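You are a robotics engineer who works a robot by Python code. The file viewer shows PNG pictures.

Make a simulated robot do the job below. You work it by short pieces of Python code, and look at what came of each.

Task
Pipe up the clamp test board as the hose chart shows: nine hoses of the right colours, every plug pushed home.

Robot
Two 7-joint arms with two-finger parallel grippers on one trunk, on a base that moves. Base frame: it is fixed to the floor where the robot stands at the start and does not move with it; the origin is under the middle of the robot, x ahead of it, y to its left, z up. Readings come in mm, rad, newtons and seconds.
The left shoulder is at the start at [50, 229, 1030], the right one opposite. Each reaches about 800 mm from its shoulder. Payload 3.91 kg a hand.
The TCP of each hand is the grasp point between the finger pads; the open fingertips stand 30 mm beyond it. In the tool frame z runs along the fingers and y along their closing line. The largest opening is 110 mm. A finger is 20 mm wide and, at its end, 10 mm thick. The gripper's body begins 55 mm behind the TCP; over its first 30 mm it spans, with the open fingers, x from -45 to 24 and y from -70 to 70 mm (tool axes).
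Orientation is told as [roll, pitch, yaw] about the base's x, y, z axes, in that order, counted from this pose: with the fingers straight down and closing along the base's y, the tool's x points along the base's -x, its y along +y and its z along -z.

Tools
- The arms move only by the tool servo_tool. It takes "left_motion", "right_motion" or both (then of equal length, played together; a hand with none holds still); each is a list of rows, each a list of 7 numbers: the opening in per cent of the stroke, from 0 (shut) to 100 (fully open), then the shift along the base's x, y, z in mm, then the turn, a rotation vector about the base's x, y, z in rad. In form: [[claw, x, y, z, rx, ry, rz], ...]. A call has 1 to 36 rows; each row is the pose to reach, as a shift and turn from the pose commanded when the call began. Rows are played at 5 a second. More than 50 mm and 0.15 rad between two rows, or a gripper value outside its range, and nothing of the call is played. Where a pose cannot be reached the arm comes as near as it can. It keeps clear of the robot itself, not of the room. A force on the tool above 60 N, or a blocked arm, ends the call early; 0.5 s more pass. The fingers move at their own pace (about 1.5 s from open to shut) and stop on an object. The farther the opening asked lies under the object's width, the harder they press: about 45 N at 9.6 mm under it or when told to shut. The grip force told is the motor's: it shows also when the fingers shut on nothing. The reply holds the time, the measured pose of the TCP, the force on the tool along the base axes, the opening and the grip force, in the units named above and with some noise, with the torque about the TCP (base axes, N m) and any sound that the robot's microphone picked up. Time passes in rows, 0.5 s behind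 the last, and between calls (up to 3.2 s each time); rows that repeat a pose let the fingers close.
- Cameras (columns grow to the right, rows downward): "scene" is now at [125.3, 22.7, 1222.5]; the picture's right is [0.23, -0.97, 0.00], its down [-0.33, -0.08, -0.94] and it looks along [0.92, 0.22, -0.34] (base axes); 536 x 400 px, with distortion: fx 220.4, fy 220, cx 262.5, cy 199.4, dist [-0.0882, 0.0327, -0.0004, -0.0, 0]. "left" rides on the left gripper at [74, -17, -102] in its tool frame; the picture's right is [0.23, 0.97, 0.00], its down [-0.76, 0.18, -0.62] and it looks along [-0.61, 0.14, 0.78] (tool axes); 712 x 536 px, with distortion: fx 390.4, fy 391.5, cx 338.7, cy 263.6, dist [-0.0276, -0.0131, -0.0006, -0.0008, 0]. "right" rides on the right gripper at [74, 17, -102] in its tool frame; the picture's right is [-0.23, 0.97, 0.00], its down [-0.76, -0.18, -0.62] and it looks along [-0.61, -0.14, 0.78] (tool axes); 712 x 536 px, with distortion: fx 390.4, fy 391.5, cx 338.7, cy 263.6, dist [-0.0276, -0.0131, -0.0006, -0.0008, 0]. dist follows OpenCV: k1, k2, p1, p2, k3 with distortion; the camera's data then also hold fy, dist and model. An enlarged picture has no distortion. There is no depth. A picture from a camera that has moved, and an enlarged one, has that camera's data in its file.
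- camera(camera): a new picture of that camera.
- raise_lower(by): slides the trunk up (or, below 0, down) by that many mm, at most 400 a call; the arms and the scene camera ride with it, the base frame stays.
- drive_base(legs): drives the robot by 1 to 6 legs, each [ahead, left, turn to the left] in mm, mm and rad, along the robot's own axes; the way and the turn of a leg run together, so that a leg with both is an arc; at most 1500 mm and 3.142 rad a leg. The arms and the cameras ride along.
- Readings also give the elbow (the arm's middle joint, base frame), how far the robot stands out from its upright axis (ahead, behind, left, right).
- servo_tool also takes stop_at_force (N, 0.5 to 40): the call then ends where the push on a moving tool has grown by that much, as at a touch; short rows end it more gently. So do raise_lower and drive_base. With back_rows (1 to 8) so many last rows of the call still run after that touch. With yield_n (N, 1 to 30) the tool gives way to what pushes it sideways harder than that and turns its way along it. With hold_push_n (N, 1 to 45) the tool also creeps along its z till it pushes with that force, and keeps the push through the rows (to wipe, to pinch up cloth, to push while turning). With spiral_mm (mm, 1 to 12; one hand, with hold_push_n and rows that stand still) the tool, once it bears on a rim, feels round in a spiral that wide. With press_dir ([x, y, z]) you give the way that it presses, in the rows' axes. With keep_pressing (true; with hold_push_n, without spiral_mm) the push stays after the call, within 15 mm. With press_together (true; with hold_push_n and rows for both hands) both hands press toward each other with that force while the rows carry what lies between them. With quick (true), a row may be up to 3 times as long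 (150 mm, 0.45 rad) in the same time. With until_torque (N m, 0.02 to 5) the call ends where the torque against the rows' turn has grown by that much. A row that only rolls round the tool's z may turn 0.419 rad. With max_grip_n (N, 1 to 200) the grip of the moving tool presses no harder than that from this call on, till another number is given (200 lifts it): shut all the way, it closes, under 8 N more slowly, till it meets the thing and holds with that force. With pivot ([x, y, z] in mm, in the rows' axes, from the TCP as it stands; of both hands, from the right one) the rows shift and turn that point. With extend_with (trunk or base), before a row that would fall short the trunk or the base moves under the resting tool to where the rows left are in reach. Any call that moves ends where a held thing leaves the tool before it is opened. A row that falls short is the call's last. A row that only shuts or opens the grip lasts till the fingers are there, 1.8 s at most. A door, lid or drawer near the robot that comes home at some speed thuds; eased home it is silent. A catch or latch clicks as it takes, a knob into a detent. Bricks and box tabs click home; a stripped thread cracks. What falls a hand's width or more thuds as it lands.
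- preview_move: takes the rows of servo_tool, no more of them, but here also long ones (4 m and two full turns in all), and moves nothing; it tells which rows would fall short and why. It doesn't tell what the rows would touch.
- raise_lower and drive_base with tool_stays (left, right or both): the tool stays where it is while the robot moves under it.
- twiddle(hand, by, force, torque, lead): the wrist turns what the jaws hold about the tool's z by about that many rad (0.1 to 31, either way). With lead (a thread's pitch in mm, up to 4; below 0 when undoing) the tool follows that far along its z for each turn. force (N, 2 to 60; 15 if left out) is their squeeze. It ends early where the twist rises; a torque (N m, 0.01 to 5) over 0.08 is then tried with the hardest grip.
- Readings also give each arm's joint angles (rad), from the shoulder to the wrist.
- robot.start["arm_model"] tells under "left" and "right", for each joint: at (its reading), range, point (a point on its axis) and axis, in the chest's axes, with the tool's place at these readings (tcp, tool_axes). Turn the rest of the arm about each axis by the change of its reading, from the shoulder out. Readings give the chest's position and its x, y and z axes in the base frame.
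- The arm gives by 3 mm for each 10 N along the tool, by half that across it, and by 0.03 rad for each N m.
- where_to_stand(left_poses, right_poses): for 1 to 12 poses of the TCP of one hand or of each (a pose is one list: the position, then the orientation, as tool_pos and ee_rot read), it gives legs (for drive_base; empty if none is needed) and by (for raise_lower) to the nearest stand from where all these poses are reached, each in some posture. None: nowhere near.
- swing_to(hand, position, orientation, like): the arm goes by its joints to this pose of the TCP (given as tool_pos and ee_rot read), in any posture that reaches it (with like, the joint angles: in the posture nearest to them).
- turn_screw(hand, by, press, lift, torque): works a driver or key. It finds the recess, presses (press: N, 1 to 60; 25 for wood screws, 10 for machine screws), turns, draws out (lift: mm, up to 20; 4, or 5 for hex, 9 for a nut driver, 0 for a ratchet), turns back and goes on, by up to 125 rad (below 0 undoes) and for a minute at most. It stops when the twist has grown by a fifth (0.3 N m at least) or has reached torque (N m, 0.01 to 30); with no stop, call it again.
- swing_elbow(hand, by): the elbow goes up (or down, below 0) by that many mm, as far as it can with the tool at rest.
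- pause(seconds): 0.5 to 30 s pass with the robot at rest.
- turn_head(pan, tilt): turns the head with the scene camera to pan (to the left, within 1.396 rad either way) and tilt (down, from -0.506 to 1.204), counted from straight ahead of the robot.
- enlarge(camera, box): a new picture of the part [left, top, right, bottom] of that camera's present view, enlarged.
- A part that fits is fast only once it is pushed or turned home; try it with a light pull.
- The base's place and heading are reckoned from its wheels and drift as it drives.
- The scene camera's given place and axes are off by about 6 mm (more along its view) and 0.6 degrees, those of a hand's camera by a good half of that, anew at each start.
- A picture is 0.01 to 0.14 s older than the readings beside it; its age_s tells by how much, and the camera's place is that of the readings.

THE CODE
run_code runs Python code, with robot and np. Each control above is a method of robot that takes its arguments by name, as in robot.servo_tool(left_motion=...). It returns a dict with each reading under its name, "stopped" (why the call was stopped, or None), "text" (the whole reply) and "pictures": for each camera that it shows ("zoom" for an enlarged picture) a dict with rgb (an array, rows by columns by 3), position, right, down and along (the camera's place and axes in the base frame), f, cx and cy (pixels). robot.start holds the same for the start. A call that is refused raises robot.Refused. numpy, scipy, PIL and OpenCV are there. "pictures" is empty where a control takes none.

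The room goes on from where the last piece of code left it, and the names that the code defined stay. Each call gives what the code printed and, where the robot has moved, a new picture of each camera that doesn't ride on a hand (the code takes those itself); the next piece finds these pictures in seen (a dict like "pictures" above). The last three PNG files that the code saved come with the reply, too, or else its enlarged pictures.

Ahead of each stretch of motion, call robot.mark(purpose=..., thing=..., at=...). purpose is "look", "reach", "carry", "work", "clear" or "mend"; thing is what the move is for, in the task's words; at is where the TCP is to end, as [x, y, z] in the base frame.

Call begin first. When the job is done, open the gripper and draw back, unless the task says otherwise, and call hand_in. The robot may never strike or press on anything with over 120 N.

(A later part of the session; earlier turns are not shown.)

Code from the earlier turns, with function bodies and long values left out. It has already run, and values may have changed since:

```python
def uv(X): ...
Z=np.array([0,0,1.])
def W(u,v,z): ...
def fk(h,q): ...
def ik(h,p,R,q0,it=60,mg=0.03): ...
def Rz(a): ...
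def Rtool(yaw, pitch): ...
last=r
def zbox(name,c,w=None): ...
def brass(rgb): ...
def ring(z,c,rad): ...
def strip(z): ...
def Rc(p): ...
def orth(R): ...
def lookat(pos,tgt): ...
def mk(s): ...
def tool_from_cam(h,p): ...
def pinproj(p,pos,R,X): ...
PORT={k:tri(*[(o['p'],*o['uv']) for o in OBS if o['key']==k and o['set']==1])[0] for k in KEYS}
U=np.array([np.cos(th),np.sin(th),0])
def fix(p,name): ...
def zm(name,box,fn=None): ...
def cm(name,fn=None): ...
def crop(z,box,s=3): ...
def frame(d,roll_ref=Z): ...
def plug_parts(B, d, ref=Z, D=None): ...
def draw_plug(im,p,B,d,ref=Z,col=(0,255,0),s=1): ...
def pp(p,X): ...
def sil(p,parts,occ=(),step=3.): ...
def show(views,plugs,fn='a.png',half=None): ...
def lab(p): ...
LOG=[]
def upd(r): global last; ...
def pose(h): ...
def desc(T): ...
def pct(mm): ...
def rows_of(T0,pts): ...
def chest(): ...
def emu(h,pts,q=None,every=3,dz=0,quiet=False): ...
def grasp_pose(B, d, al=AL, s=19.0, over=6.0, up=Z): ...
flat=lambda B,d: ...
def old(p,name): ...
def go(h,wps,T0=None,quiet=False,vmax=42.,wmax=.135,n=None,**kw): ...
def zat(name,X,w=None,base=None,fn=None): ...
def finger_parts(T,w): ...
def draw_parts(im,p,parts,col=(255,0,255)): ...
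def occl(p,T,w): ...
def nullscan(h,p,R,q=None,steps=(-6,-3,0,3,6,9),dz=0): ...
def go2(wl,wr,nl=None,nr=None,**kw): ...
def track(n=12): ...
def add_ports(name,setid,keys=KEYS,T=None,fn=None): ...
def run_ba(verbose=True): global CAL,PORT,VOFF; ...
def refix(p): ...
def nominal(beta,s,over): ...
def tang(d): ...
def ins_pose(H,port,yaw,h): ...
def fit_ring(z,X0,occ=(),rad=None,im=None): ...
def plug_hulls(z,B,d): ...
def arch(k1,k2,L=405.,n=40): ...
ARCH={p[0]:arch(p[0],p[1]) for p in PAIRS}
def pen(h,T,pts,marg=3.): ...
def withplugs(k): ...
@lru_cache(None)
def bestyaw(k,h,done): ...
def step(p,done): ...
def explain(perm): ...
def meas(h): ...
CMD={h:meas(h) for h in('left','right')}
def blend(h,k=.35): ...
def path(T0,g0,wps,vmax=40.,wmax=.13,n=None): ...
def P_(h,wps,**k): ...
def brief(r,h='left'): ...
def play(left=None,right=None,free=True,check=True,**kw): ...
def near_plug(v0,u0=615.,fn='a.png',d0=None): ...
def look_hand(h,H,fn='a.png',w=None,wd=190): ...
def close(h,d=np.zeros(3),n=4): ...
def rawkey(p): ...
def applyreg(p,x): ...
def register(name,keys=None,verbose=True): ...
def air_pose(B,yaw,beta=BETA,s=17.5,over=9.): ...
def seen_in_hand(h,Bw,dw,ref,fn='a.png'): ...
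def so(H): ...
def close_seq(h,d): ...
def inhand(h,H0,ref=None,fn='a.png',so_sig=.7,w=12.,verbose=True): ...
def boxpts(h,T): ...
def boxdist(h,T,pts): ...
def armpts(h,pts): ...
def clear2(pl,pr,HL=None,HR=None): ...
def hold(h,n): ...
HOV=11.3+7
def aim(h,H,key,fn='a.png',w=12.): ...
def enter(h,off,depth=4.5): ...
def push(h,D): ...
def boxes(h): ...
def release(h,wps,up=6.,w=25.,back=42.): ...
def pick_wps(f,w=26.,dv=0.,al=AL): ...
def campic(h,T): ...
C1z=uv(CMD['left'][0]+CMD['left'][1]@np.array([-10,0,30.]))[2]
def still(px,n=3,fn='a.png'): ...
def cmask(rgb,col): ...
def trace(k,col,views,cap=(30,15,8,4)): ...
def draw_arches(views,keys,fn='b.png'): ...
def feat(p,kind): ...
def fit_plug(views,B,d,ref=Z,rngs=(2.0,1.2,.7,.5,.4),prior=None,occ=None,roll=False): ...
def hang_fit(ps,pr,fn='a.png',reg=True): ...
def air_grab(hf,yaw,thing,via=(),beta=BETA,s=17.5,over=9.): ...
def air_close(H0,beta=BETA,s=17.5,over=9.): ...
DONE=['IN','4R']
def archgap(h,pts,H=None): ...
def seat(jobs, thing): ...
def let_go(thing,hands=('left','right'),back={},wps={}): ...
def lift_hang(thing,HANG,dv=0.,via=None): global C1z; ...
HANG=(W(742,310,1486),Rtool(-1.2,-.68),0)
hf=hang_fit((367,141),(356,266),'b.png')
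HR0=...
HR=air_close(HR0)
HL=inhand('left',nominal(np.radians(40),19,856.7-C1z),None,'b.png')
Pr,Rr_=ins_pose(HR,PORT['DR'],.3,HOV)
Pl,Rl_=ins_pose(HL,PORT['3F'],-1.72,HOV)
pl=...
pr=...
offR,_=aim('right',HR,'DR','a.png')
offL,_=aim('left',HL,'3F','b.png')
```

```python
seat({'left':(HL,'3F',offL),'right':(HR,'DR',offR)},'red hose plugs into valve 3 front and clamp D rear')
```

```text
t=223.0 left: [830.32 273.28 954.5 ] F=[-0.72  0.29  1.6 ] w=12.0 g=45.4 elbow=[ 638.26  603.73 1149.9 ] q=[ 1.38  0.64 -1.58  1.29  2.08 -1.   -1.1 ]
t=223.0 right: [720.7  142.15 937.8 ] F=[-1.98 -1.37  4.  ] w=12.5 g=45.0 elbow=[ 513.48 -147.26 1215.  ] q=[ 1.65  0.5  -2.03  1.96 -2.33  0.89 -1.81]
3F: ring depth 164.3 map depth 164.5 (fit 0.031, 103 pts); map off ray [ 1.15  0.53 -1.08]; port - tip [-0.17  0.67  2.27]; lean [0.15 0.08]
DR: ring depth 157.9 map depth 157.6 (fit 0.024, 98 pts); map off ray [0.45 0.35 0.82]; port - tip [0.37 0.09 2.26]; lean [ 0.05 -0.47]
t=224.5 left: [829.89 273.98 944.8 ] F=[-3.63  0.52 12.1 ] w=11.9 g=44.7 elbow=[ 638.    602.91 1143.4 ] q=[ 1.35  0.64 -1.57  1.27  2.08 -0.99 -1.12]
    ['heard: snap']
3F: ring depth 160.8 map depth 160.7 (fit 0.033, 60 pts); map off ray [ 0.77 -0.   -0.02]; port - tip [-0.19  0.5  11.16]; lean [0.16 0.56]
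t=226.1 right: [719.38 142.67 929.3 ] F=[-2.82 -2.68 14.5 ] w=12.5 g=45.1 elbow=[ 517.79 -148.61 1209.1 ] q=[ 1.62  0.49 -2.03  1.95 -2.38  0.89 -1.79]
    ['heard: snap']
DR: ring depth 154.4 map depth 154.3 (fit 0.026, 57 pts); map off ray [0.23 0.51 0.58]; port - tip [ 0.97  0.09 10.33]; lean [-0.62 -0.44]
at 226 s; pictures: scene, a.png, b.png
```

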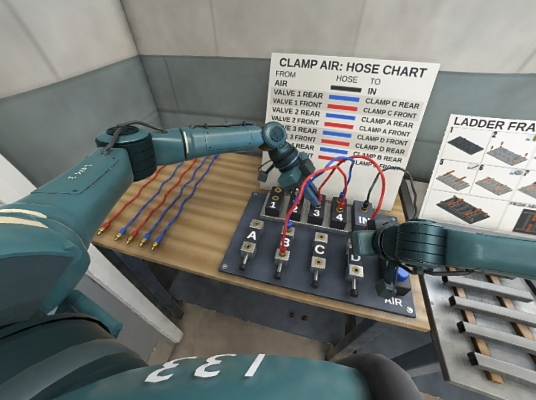

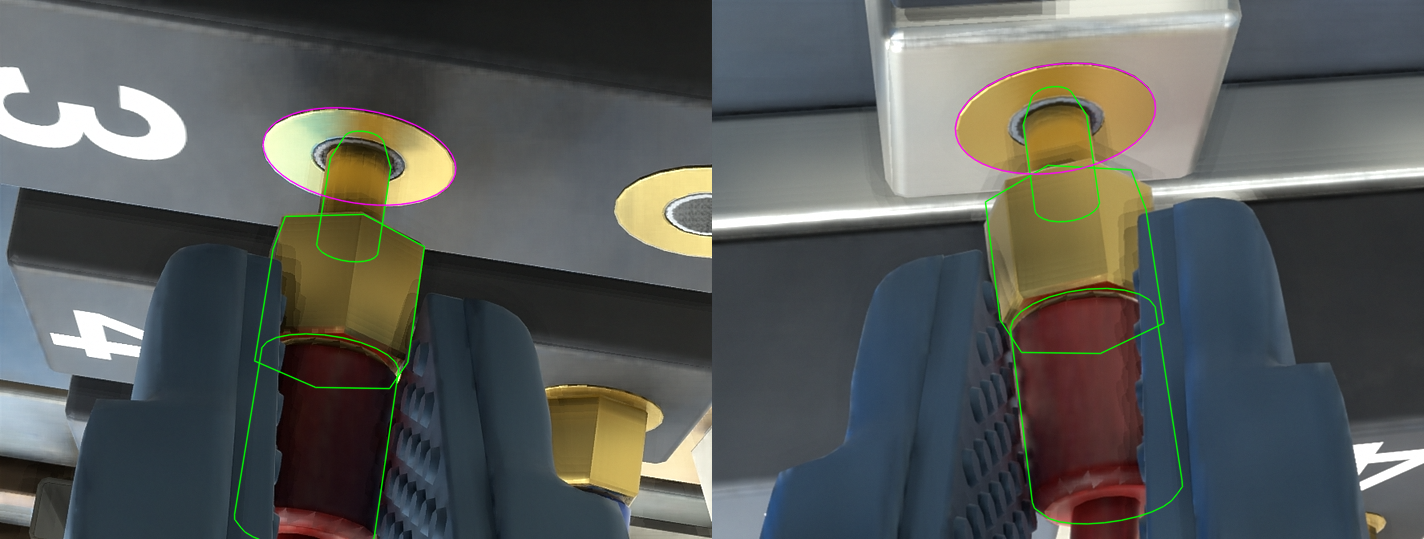

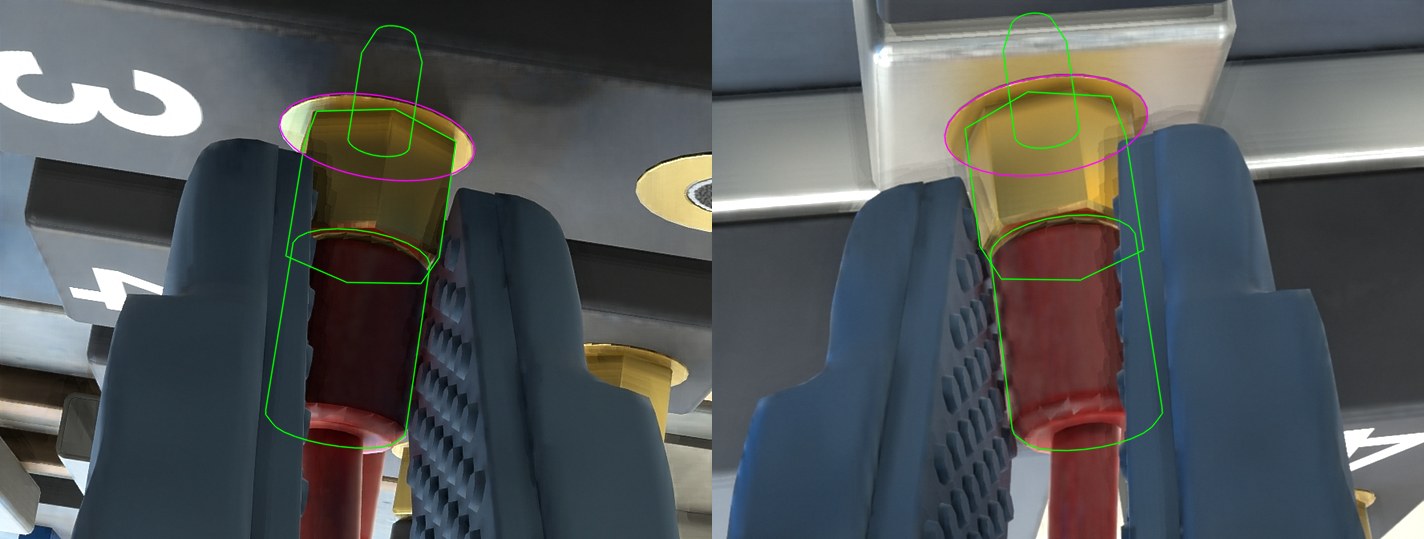

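```python
DONE.append('3F')
let_go('red hose, valve 3 front to clamp D rear')
for r_ in LOG[:40:2]:
    if 'stands out' in r_:
        c=np.array(r_['chest position']);Rb=np.array(r_['chest axes']).T;e=Rb.T@(np.array(r_['left_elbow'])-c);t=Rb.T@(np.array(r_['left_tool_pos'])-c)
        print(r_['clock'],r_['stands out'][2],'elbow y %.0f'%e[1],'tcp y %.0f'%t[1],'elbow uv',uv(np.array(r_['left_elbow'])))
COL='blue';f=near_plug(657.5,618)
for vv in (658,698,740,780,845):
    for dz in (0,40,80):
        Pg,Rg=grasp_pose(W(617,vv,856.7),U);c,Rb=chest();c=c+Z*dz;o=[]
        for P0 in (Pg,Pg+Z*38):
            q=np.array([1.6,1.0,-2.22,1.3,2.1,-1.7,.3]);q,e=ik('left',Rb.T@(P0-c),Rb.T@Rg,q,it=200,mg=0);o+=[uv(Rb@fk('left',q)[2][3]+c).round(),round(q[2],2),round(q[3],2),round(q[5],2),round(e,3)]
        print(vv,dz,*o)
```

```text
left unload 7.7239205976043195
right unload 8.784299133481682
t=228.1 left: [834.69 300.71 978.8 ] F=[-0.53  0.67 -0.5 ] w=24.9 g=0.1 elbow=[ 631.44  622.13 1163.7 ] q=[ 1.42  0.71 -1.58  1.31  2.11 -1.05 -1.12]
    off command [-0.15  0.24 -0.27]
t=228.1 right: [695.53 135.16 964.  ] F=[ 1.26 -0.02 -0.5 ] w=24.5 g=0.0 elbow=[ 504.66 -161.72 1233.6 ] q=[ 1.71  0.56 -2.02  2.09 -2.32  0.94 -1.78]
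    off command [-2.16 -0.76 -1.04]
10.0 531.0 elbow y 462 tcp y 328 elbow uv [ 594.35  676.53 1259.2 ]
13.9 557.0 elbow y 489 tcp y 425 elbow uv [ 568.92  710.5  1183.1 ]
16.3 557.0 elbow y 491 tcp y 423 elbow uv [ 572.51  712.07 1181.6 ]
19.0 563.0 elbow y 499 tcp y 426 elbow uv [ 556.65  722.96 1232.  ]
39.8 421.0 elbow y 366 tcp y 54 elbow uv [ 542.74  590.88 1422.6 ]
57.5 422.0 elbow y 368 tcp y 54 elbow uv [ 540.69  593.69 1422.9 ]
58.6 422.0 elbow y 368 tcp y 54 elbow uv [ 540.69  593.69 1422.9 ]
59.7 422.0 elbow y 368 tcp y 54 elbow uv [ 540.69  593.69 1422.9 ]
62.8 421.0 elbow y 364 tcp y 56 elbow uv [ 542.99  587.5  1419.7 ]
68.6 319.0 elbow y 253 tcp y -21 elbow uv [ 660.68  450.6  1244.9 ]
73.8 319.0 elbow y 253 tcp y -22 elbow uv [ 660.68  450.6  1244.9 ]
75.8 319.0 elbow y 252 tcp y -22 elbow uv [ 660.68  450.6  1244.9 ]
78.9 316.0 elbow y 248 tcp y -23 elbow uv [ 659.7   445.46 1226.6 ]
85.0 548.0 elbow y 479 tcp y 390 elbow uv [ 582.19  697.21 1179.4 ]
91.7 443.0 elbow y 386 tcp y 82 elbow uv [ 543.81  609.59 1414.1 ]
115.6 444.0 elbow y 385 tcp y 82 elbow uv [ 541.95  608.16 1413.2 ]
116.6 444.0 elbow y 385 tcp y 82 elbow uv [ 541.95  608.16 1413.2 ]
121.1 443.0 elbow y 386 tcp y 82 elbow uv [ 541.82  609.9  1407.3 ]
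125.9 529.0 elbow y 460 tcp y 144 elbow uv [ 603.48  673.56 1199.3 ]
129.0 528.0 elbow y 458 tcp y 146 elbow uv [ 604.87  670.54 1191.8 ]
plug [618.46 657.61 856.5 ] [1.   0.01 0.  ] 0.104 [array([618.45, 657.61]), array([618.48, 657.6 ]), array([618.46, 657.61])]
658 0 [ 569.  713. 1187.] -2.28 1.26 -1.72 0.0 [ 556.  725. 1204.] -2.27 1.34 -1.81 0.0
658 40 [ 582.  697. 1205.] -2.27 1.15 -1.65 0.0 [ 570.  712. 1226.] -2.28 1.26 -1.72 0.0
658 80 [ 592.  678. 1218.] -2.27 1.01 -1.59 0.0 [ 582.  696. 1244.] -2.27 1.15 -1.65 0.0
698 0 [ 562.  719. 1185.] -2.29 1.17 -1.75 0.001 [ 548.  731. 1202.] -2.29 1.26 -1.83 0.001
698 40 [ 576.  703. 1202.] -2.29 1.05 -1.67 0.0 [ 563.  718. 1224.] -2.29 1.17 -1.74 0.0
698 80 [ 586.  683. 1213.] -2.27 0.9 -1.62 0.0 [ 576.  702. 1241.] -2.29 1.05 -1.67 0.0
740 0 [ 559.  721. 1181.] -2.31 1.04 -1.77 0.0 [ 544.  734. 1199.] -2.31 1.14 -1.85 0.0
740 40 [ 573.  705. 1196.] -2.3 0.92 -1.69 0.0 [ 560.  721. 1220.] -2.31 1.04 -1.76 0.0
740 80 [ 583.  683. 1203.] -2.28 0.74 -1.65 0.001 [ 573.  704. 1234.] -2.29 0.91 -1.69 0.0
780 0 [ 560.  719. 1174.] -2.32 0.89 -1.78 0.0 [ 546.  733. 1195.] -2.33 0.99 -1.86 0.0
780 40 [ 574.  700. 1184.] -2.3 0.73 -1.72 0.0 [ 561.  719. 1212.] -2.32 0.88 -1.78 0.0
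780 80 [ 582.  673. 1180.] -2.27 0.49 -1.7 0.0 [ 574.  699. 1222.] -2.3 0.73 -1.72 0.0
845 0 [ 574.  698. 1136.] -2.32 0.44 -1.82 0.0 [ 561.  719. 1173.] -2.34 0.63 -1.87 0.0
845 40 [ 575.  660. 1107.] -2.53 0.04 -1.85 0.044 [ 575.  697. 1174.] -2.32 0.42 -1.82 0.0
845 80 [ 568.  653. 1129.] -2.52 0.03 -1.78 0.141 [ 575.  661. 1148.] -2.53 0.05 -1.84 0.051
at 228 s; pictures: scene, a.png
```

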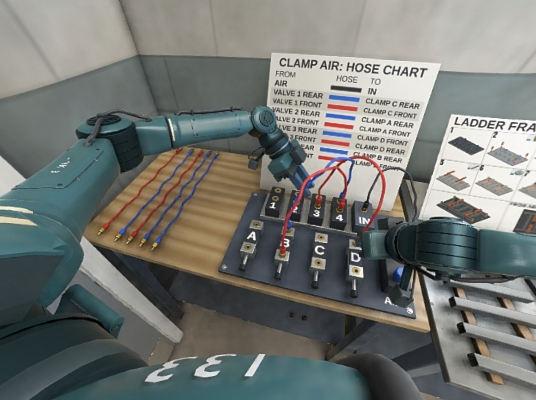

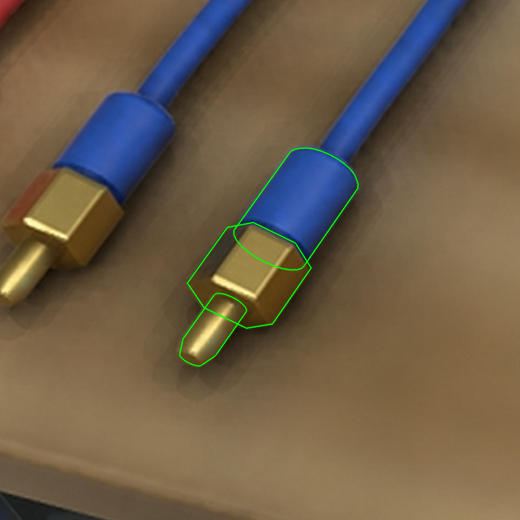

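```python
archgap('left',[(CMD['left'][0]+Z*t,CMD['left'][1],25) for t in (0,30,60)]);archgap('right',[(CMD['right'][0]+Z*t,CMD['right'][1],25) for t in (0,30,60)])
wp,Pg=pick_wps(f,26)
def trunk(by):
    z0=last['chest position'][2];r=upd(robot.raise_lower(by=by));print('trunk',z0,r['chest position'][2],r['stopped'])
    for h in CMD: CMD[h]=(CMD[h][0]+Z*by,CMD[h][1]);print(h,blend(h,.6))
robot.mark(purpose='reach',thing='blue hose for valve 3 rear, near plug',at=[float(a) for a in Pg])
trunk(60)
pl=P_('left',[(W(835,400,1060),Rtool(-1.3,-.35),26),(W(770,540,1030),Rtool(-.45,.35),26),(W(680,630,960),Rtool(-.08,.78),26)]+wp)
READY=(W(640,125,1205),Rtool(.45,-.55),44)
pr=P_('right',[(W(655,125,1110),Rtool(.36,-.6),34),READY])
q,mx,me=emu('left',pl);clear2(pl,pr);archgap('left',pl);archgap('right',pr)
```

```text
left arch gap (min,row,end) {'IN': (138, 1, 139), '4R': (19, 0, 36), '4F': (31, 1, 46), '3F': (16, 1, 18)} rows 3
right arch gap (min,row,end) {'IN': (17, 1, 27), '4R': (125, 1, 129), '4F': (111, 2, 111), '3F': (9, 2, 9)} rows 3
trunk 1203.8 1259.5 None
left [-0.08  0.34 -1.5 ]
right [-0.28  0.69 -1.23]
0 [ 834.54  307.62 1040.44] elbow [ 629.73  627.2  1228.15] [ 1.44  0.73 -1.6   1.34  2.1  -1.06 -1.08] err 0.001
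3 [ 834.99  373.7  1057.55] elbow [ 610.08  662.98 1265.6 ] [ 1.61  0.86 -1.73  1.51  1.9  -1.09 -0.68] err 0.000
6 [ 830.99  432.73 1058.39] elbow [ 602.16  672.2  1285.52] [ 1.72  0.9  -1.84  1.53  1.79 -1.25 -0.34] err 0.000
9 [ 809.56  480.46 1049.2 ] elbow [ 600.16  673.69 1292.79] [ 1.77  0.9  -1.92  1.51  1.78 -1.43 -0.06] err 0.000
12 [ 777.03  529.15 1033.66] elbow [ 595.72  679.62 1291.25] [ 1.77  0.92 -2.01  1.49  1.8  -1.6   0.19] err 0.000
15 [721.98 591.22 998.42] elbow [ 579.95  699.8  1271.71] [ 1.69  1.01 -2.09  1.42  1.9  -1.73  0.29] err 0.000
18 [661.53 648.74 933.39] elbow [ 567.84  711.12 1237.3 ] [ 1.51  1.06 -2.18  1.27  2.   -1.73  0.26] err 0.000
21 [652.51 657.87 882.51] elbow [ 579.16  694.68 1207.87] [ 1.35  0.98 -2.19  1.11  2.05 -1.66  0.18] err 0.001
23 [652.51 657.87 877.54] elbow [ 580.59  692.3  1204.64] [ 1.34  0.97 -2.19  1.09  2.06 -1.66  0.17] err 0.000
gap [155, 179, 208, 226, 241, 258, 272, 281, 290, 298, 308, 319, 333, 349, 368, 389, 413, 438, 465, 476, 475, 473, 472, 471] | left elbow v max 711
left arch gap (min,row,end) {'IN': (147, 0, 474), '4R': (38, 0, 279), '4F': (50, 0, 278), '3F': (25, 0, 347)} rows 24
right arch gap (min,row,end) {'IN': (36, 0, 127), '4R': (137, 0, 205), '4F': (116, 0, 191), '3F': (16, 0, 140)} rows 7
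at 229 s; pictures: scene
```

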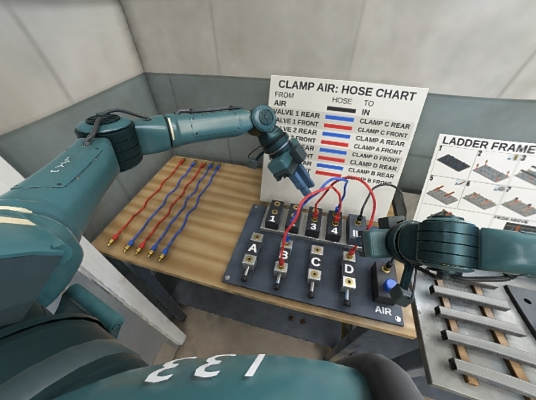

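```python
r=play(left=pl,right=pr)
look_hand('left',nominal(np.radians(40),18.5,6.1));
vs=[zm('scene',[230,130,440,320]),cm('right')]
def retrace(keys,fn='b.png',vs=None,cap=(20,10,5)):
    vs=vs or [zm('scene',[230,130,440,320]),cm('right')]
    for k in keys: ARCH[k]=trace(k,'blue' if k[1]=='R' else 'red',vs,cap=cap);print(k,np.array([uv(a) for a in ARCH[k][::5]]).round().T)
    draw_arches(vs,[k for k in DONE if k!='IN'],fn)
retrace(['4R','4F','3F'])
```

```text
t=234.7 left: [651.59 659.32 877.4 ] F=[-2.98 -0.21  4.  ] w=24.9 g=0.1 elbow=[ 578.45  694.13 1202.3 ] q=[ 1.31  0.96 -2.15  1.08  2.04 -1.67  0.17]
    off command [-0.1   1.5  -0.08]
t=234.7 right: [ 639.82  123.58 1204.8 ] F=[-0.16 -0.47 -0.1 ] w=43.9 g=0.1 elbow=[ 426.65 -193.23 1391.3 ] q=[ 2.16  0.74 -1.8   2.22 -1.53  1.08 -2.26]
    off command [-0.2  -1.31 -0.07]
4R [[ 863.  862.  857.  831.  792.  761.  750.  740.  735.]
 [ 194.  190.  196.  218.  247.  277.  303.  318.  319.]
 [ 938.  988. 1037. 1072. 1080. 1057. 1018.  971.  922.]]
4F [[ 828.  826.  815.  791.  759.  724.  694.  672.  662.]
 [ 194.  197.  210.  236.  274.  299.  313.  321.  319.]
 [ 938.  988. 1035. 1070. 1076. 1053. 1015.  971.  922.]]
3F [[ 828.  832.  836.  829.  805.  774.  751.  739.  735.]
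 [ 254.  251.  236.  209.  168.  140.  133.  142.  149.]
 [ 938.  988. 1035. 1076. 1089. 1064. 1020.  972.  922.]]
at 235 s; pictures: scene, a.png, b.png
```

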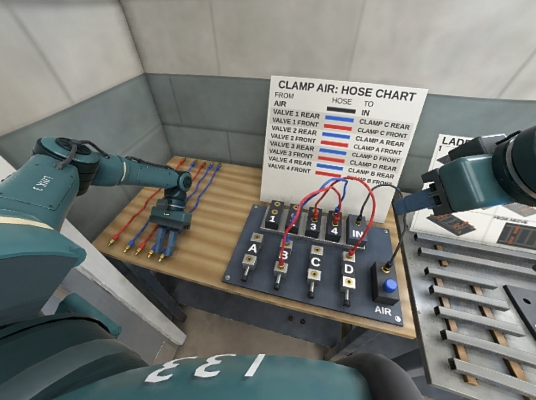

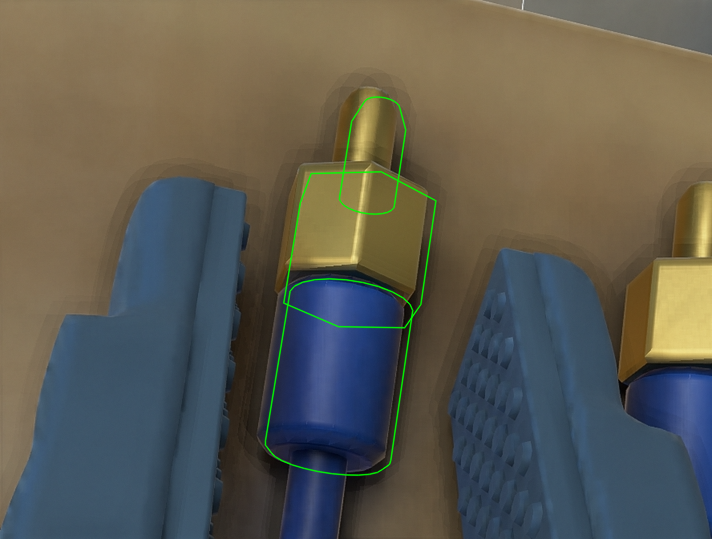

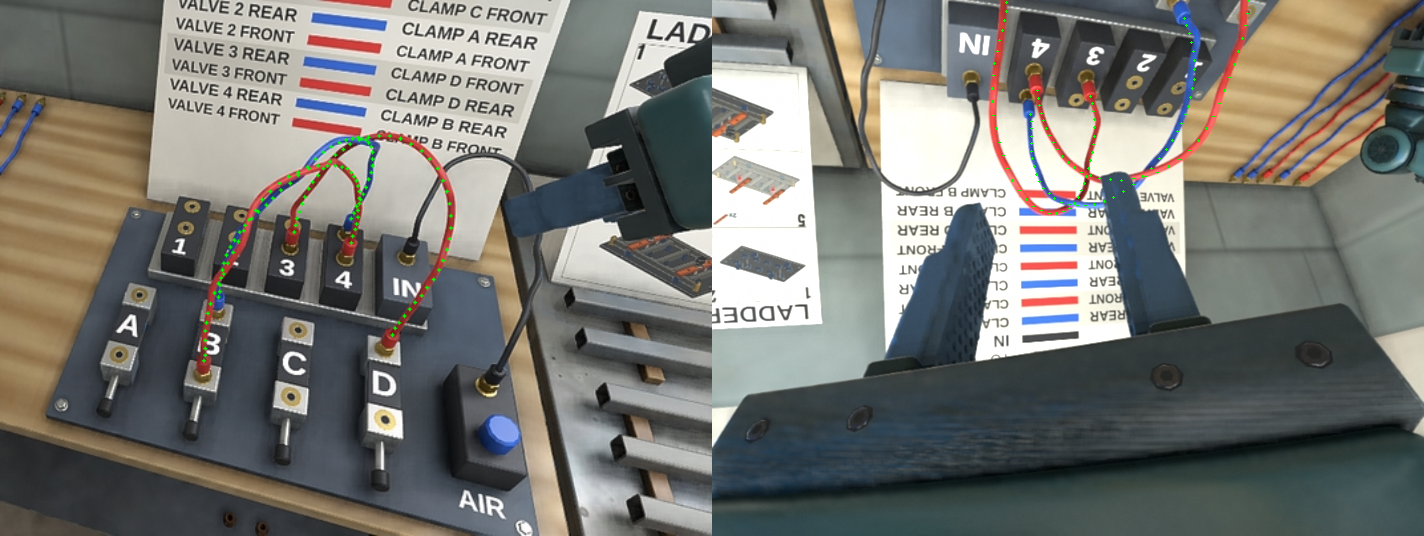

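```python
CMD['left']=(CMD['left'][0],CMD['left'][1])
via=[(W(745,632,1005),Rtool(0,.6),0),(W(815,585,1150),Rtool(0,.18),0),(W(820,548,1250),Rtool(-.1,-.15),0,20),(W(790,478,1400),Rtool(-.5,-.48),0,34),(W(757,395,1475),Rtool(-.88,-.62),0,32)]
lift_hang('blue hose for valve 3 rear',HANG,dv=-.7,via=via)
```

```text
t=236.0 left: [653.1  658.22 877.  ] F=[-0.35 -0.53  2.5 ] w=11.8 g=45.2 elbow=[ 583.22  691.66 1200.1 ] q=[ 1.31  0.97 -2.14  1.08  2.04 -1.67  0.18]
    off command [ 1.72 -0.01  0.01]
C1z 850.5950123810003
0 [653.28 657.69 884.16] elbow [ 578.46  697.04 1206.94] [ 1.33  0.98 -2.14  1.11  2.03 -1.68  0.19] err 0.000
7 [ 792.58  606.52 1086.09] elbow [ 578.96  700.09 1300.38] [ 1.83  1.   -1.99  1.24  1.91 -1.78  0.39] err 0.000
14 [ 819.98  551.21 1241.99] elbow [ 551.95  710.97 1351.6 ] [ 2.14  1.04 -1.84  1.49  1.77 -1.71  0.53] err 0.000
21 [ 775.08  444.63 1441.16] elbow [ 544.82  681.44 1413.88] [ 2.37  0.88 -1.57  1.44  1.94 -1.69  0.21] err 0.000
27 [ 742.  310. 1486.] elbow [ 578.48  614.65 1437.03] [ 2.29  0.64 -1.41  1.3   2.15 -1.58 -0.08] err 0.000
28 elbow max 713.5038482009782 0.00036949951364046726
t=242.1 left: [ 740.53  310.23 1487.2 ] F=[-0.42 -0.66 -0.2 ] w=11.8 g=45.0 elbow=[ 576.46  613.19 1435.1 ] q=[ 2.3   0.63 -1.41  1.29  2.15 -1.58 -0.09]
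    off command [-0.95 -0.33  1.7 ]
[ 786.54  195.36 1140.6 ] [357.99 167.02] [366.13 254.73]
at 266 s; pictures: scene, b.png, a.png
```

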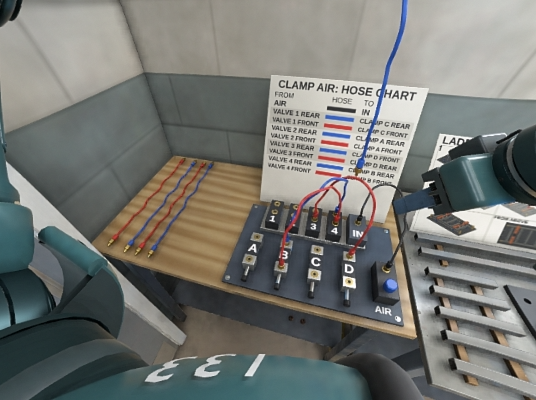

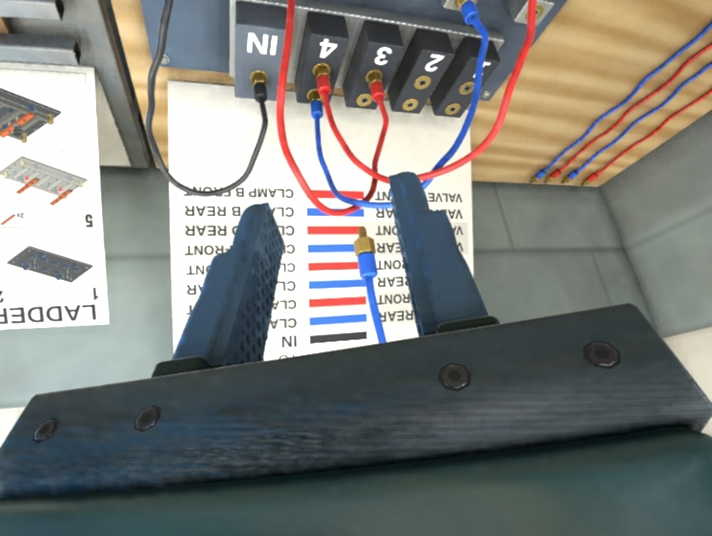

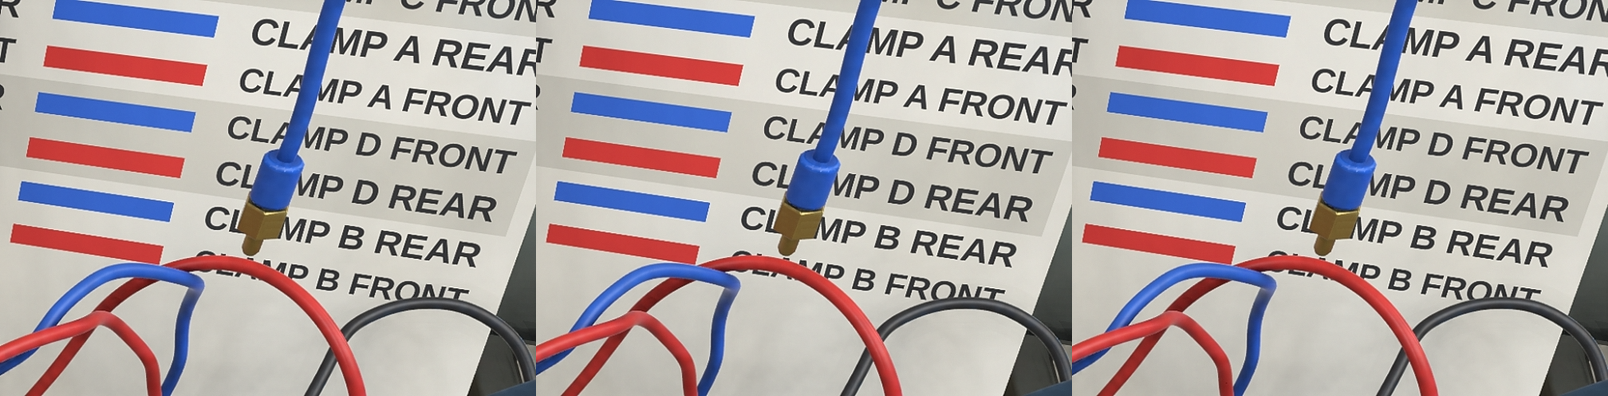

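```python
hf=hang_fit((359,167),(365,253),'b.png')
if hf[3]<.15 and abs(hf[1][2])>.995:
    HR0=air_grab(hf,.42,'blue hose for clamp D front, hanging plug')
```

```text
scene registered on ['AF', 'AR', 'CF', 'CR', 'DF', '1F', '1R'] [-0.08  0.    0.12  0.02 -0.04  0.28] rms 0.05
right registered on ['1R', '2F', '2R'] [ 0.42 -0.92  0.2  -1.68 -1.28 -1.37] rms 0.03
rough [ 787.73  193.34 1139.94] [0.3, 0.3]
   [ 786.32  193.4  1130.04] [ 0.01 -0.    1.  ] 0.080
   [ 786.34  193.41 1130.04] [ 0.01 -0.    1.  ] 0.078
   [ 786.32  193.4  1130.03] [ 0.01 -0.    1.  ] 0.077
gap [214, 203, 187, 173, 160, 148, 141, 139] | left elbow v max 613
t=267.7 right: [ 772.23  185.25 1166.1 ] F=[ 0.66 -0.42 -0.1 ] w=34.3 g=0.1 elbow=[ 517.64 -113.91 1364.5 ] q=[ 1.96  0.39 -1.84  1.75 -1.69  0.94 -2.29]
    off command [ 0.65 -1.12  0.13]
right no ports
by map   [ 7.93  0.93 39.54] 35.7
by image [ 7.42  1.2  39.55] 35.7 0.048
s,over (18.072634316018515, 8.791199306830883) y 1.0620844740709927
at 268 s; pictures: scene, b.png, a.png
```

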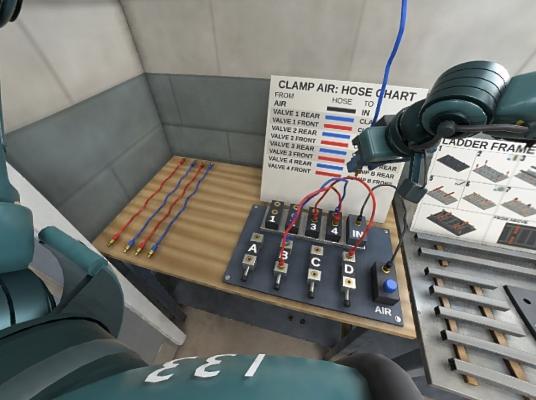

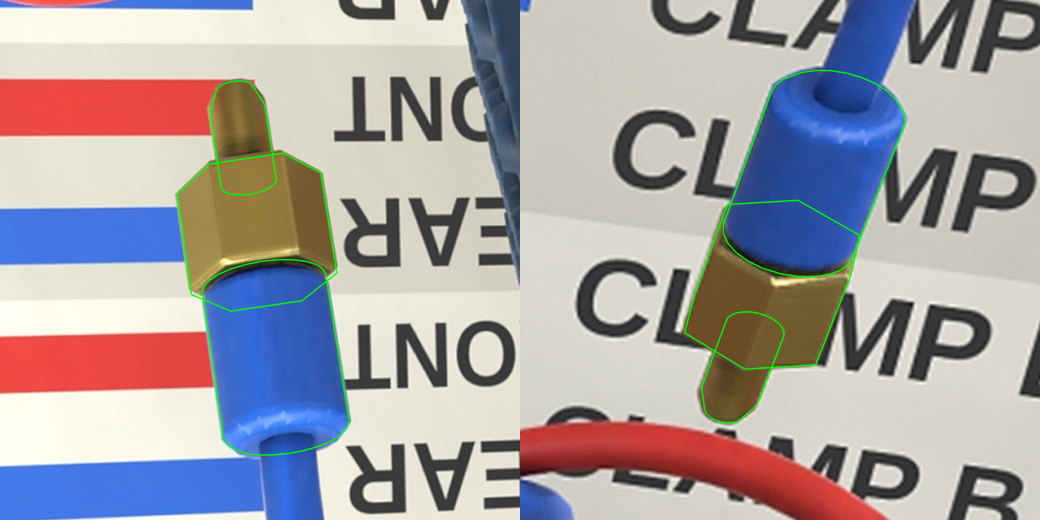

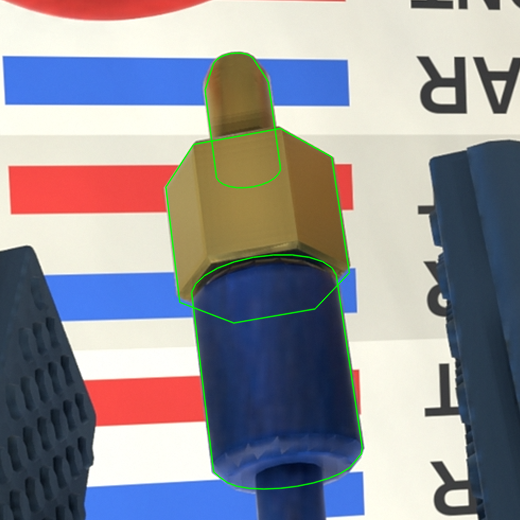

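```python
HR=air_close(HR0)
HL=inhand('left',nominal(np.radians(40),19,856.7-C1z),None,'b.png')
Pr,Rr_=ins_pose(HR,PORT['DF'],.3,HOV);Pl,Rl_=ins_pose(HL,PORT['3R'],-1.52,HOV)
pl=P_('left',[(W(840,325,1270),Rtool(-1.45,-.68),0,42),(Pl+W(2,32,130),Rl_,0,42),(Pl+W(1,14,50),Rl_,0,30),(Pl+W(0,1,12),Rl_,0,22),(Pl,Rl_,0,10)])
pr=hold('right',4)+P_('right',[(W(700,168,1135),Rtool(.36,-.61),0,22),(Pr+W(8,4,80),Rr_,0,26),(Pr+Z*15,Rr_,0,22),(Pr,Rr_,0,10)])
g=clear2(pl,pr,HL,HR);q,mx,me=emu('left',pl,every=6);q,_,me2=emu('right',pr,every=6);archgap('left',pl);archgap('right',pr)
```

```text
t=269.0 right: [ 771.97  186.74 1166.4 ] F=[-0.79  0.17 -0.3 ] w=12.6 g=45.2 elbow=[ 516.73 -113.05 1369.2 ] q=[ 1.96  0.38 -1.84  1.75 -1.69  0.94 -2.29]
    off command [-0.24 -0.55  0.65]
right in hand [ 7.8  -0.12 39.39] ang 35.9 s,over [18.05  8.9 ] (prior [18.06  8.79] ) res [0.07 0.07 0.07]
left in hand [ 8.06  0.13 41.34] ang 40.5 s,over [20.36  6.36] (prior [19.   6.1] ) res [0.08 0.08 0.09]
gap [137, 134, 128, 116, 111, 111, 127, 149, 156, 165, 175, 181, 185, 186, 185, 186, 186, 186, 186] | left elbow v max 642
span [326, 303, 269, 238, 210, 193, 190, 192, 197, 206, 215, 222, 226, 227, 226, 226, 226, 226, 226]
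0 [ 748.23  311.67 1476.55] elbow [ 580.93  617.51 1431.06] [ 2.27  0.64 -1.42  1.3   2.14 -1.56 -0.11] err 0.001
6 [ 841.62  324.93 1262.18] elbow [ 619.11  641.54 1320.92] [ 1.82  0.77 -1.48  1.37  2.09 -1.3  -0.62] err 0.000
12 [ 863.47  294.25 1037.08] elbow [ 635.49  617.07 1220.21] [ 1.41  0.68 -1.56  1.28  2.03 -0.95 -0.93] err 0.000
17 [862.05 274.18 964.61] elbow [ 638.62  591.42 1184.47] [ 1.28  0.59 -1.58  1.17  2.02 -0.86 -1.02] err 0.000
0 [ 771.06  187.1  1166.65] elbow [ 516.43 -111.1  1366.9 ] [ 1.96  0.39 -1.84  1.75 -1.69  0.95 -2.29] err 0.000
6 [ 728.86  176.69 1154.65] elbow [ 501.67 -130.46 1371.3 ] [ 1.99  0.46 -1.87  1.94 -1.78  0.96 -2.12] err 0.000
12 [ 656.7   148.72 1037.17] elbow [ 502.28 -156.42 1310.31] [ 1.79  0.55 -2.05  2.24 -2.34  1.01 -1.65] err 0.000
18 [646.94 143.85 948.45] elbow [ 510.74 -151.77 1245.43] [ 1.56  0.52 -2.15  2.15 -2.65  1.   -1.54] err 0.000
left arch gap (min,row,end) {'IN': (114, 17, 114), '4R': (33, 14, 40), '4F': (38, 14, 46), '3F': (5, 14, 7)} rows 18
right arch gap (min,row,end) {'IN': (54, 18, 54), '4R': (66, 0, 148), '4F': (68, 0, 125), '3F': (47, 0, 57)} rows 19
at 269 s; pictures: scene, a.png, b.png
```

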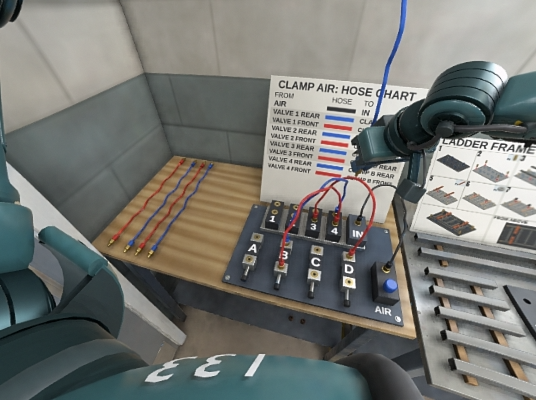

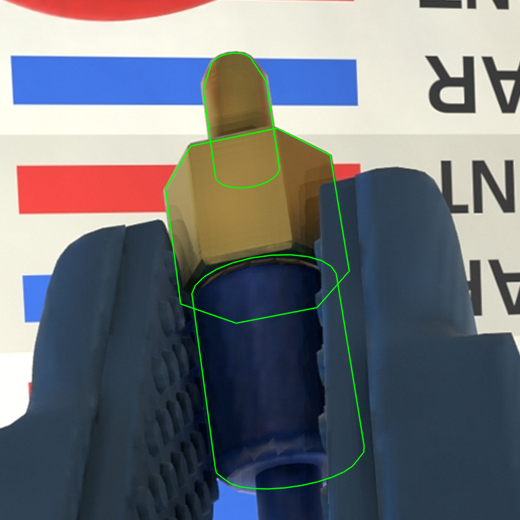

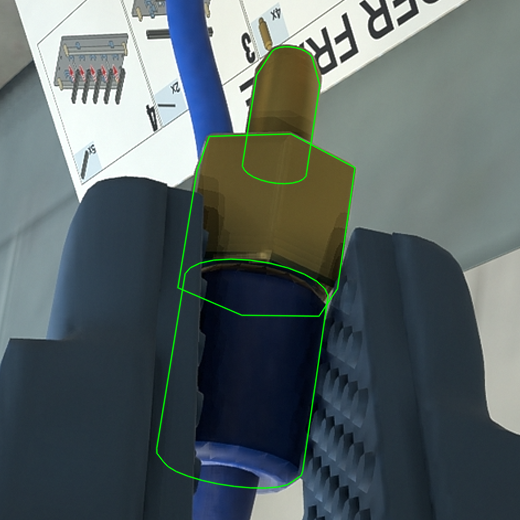

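```python
robot.mark(purpose='carry',thing='blue hose, plugs to valve 3 rear and clamp D front',at=[float(a) for a in Pl])
r=play(left=pl,right=pr)
offR,_=aim('right',HR,'DF','a.png');offL,_=aim('left',HL,'3R','b.png');zm('scene',[230,130,440,320],'c.png');
```

```text
t=273.1 left: [862.64 273.31 962.6 ] F=[0.16 0.47 0.5 ] w=11.8 g=44.4 elbow=[ 638.9   589.87 1180.3 ] q=[ 1.28  0.59 -1.56  1.17  2.   -0.86 -1.01]
    off command [ 0.61 -0.86 -1.24]
t=273.1 right: [646.44 144.27 947.8 ] F=[-1.01 -0.11  0.4 ] w=12.6 g=45.0 elbow=[ 507.32 -153.95 1245.5 ] q=[ 1.55  0.52 -2.14  2.15 -2.64  0.99 -1.55]
    off command [-0.57  1.09 -0.16]
DF: ring depth 162.8 map depth 163.3 (fit 0.026, 117 pts); map off ray [0.76 0.01 1.1 ]; port - tip [-0.27 -1.22 -7.75]; lean [0.16 0.  ]
3R: ring depth 167.8 map depth 168.0 (fit 0.017, 109 pts); map off ray [ 0.76  0.46 -0.57]; port - tip [-1.39  0.38 -5.08]; lean [ 0.14 -0.1 ]
at 273 s; pictures: scene, a.png, b.png, c.png
```

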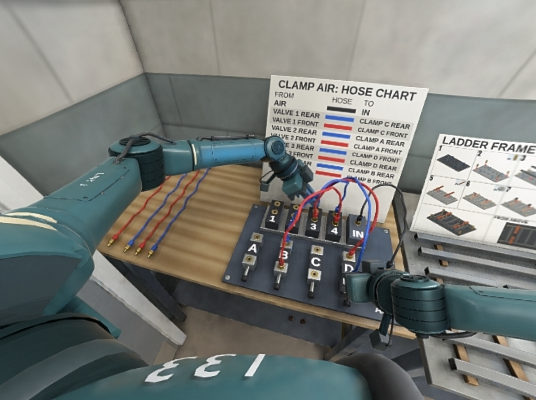

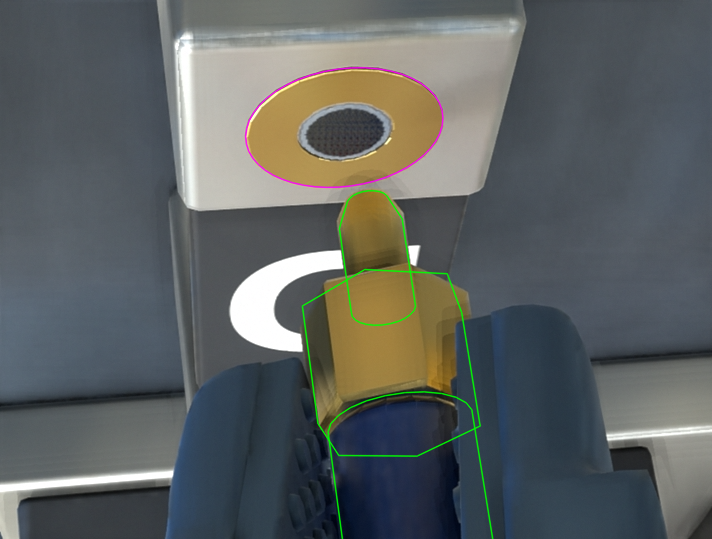

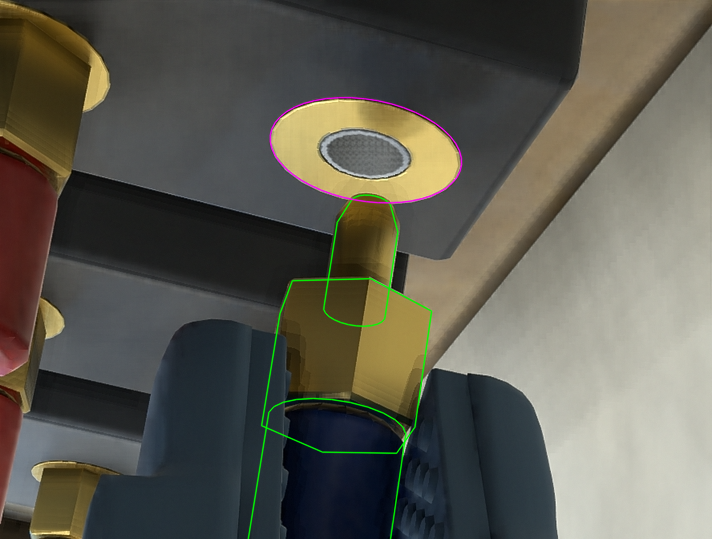

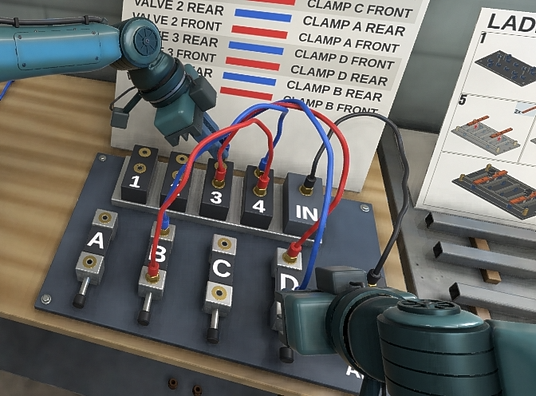

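```python
seat({'left':(HL,'3R',offL),'right':(HR,'DF',offR)},'blue hose plugs into valve 3 rear and clamp D front')
```

```text
t=274.5 left: [859.74 274.17 956.1 ] F=[0.89 0.49 1.7 ] w=11.7 g=44.9 elbow=[ 637.53  591.22 1179.7 ] q=[ 1.27  0.59 -1.58  1.16  2.02 -0.84 -1.04]
t=274.5 right: [646.97 143.91 937.9 ] F=[-0.39 -0.75  4.4 ] w=12.6 g=45.2 elbow=[ 511.76 -153.37 1239.  ] q=[ 1.52  0.52 -2.15  2.13 -2.69  0.99 -1.54]
3R: ring depth 164.3 map depth 165.5 (fit 0.015, 103 pts); map off ray [ 1.    0.65 -0.89]; port - tip [ 0.1  -0.03  2.27]; lean [0.06 0.12]
DF: ring depth 157.3 map depth 157.7 (fit 0.025, 97 pts); map off ray [ 0.19 -0.27  0.24]; port - tip [-0.11 -0.02  3.23]; lean [-0.21  0.02]
t=276.1 left: [860.72 274.06 946.1 ] F=[-1.96  2.52 11.9 ] w=11.7 g=44.7 elbow=[ 633.43  587.29 1171.8 ] q=[ 1.24  0.58 -1.57  1.13  2.03 -0.83 -1.07]
    ['heard: snap']
3R: ring depth 160.6 map depth 160.0 (fit 0.026, 67 pts); map off ray [ 1.37  0.73 -1.08]; port - tip [-0.12  0.73 11.46]; lean [-0.14  0.71]
t=277.7 right: [646.53 143.98 929.6 ] F=[-3.77 -2.99 19.2 ] w=12.6 g=44.9 elbow=[ 512.87 -150.28 1232.  ] q=[ 1.5   0.51 -2.17  2.11 -2.72  0.98 -1.52]
    ['heard: snap']
DF: ring depth 154.0 map depth 153.8 (fit 0.029, 61 pts); map off ray [0.21 0.05 0.42]; port - tip [ 0.   -0.05 10.9 ]; lean [-0.71  0.07]
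at 278 s; pictures: scene, a.png, b.png
```

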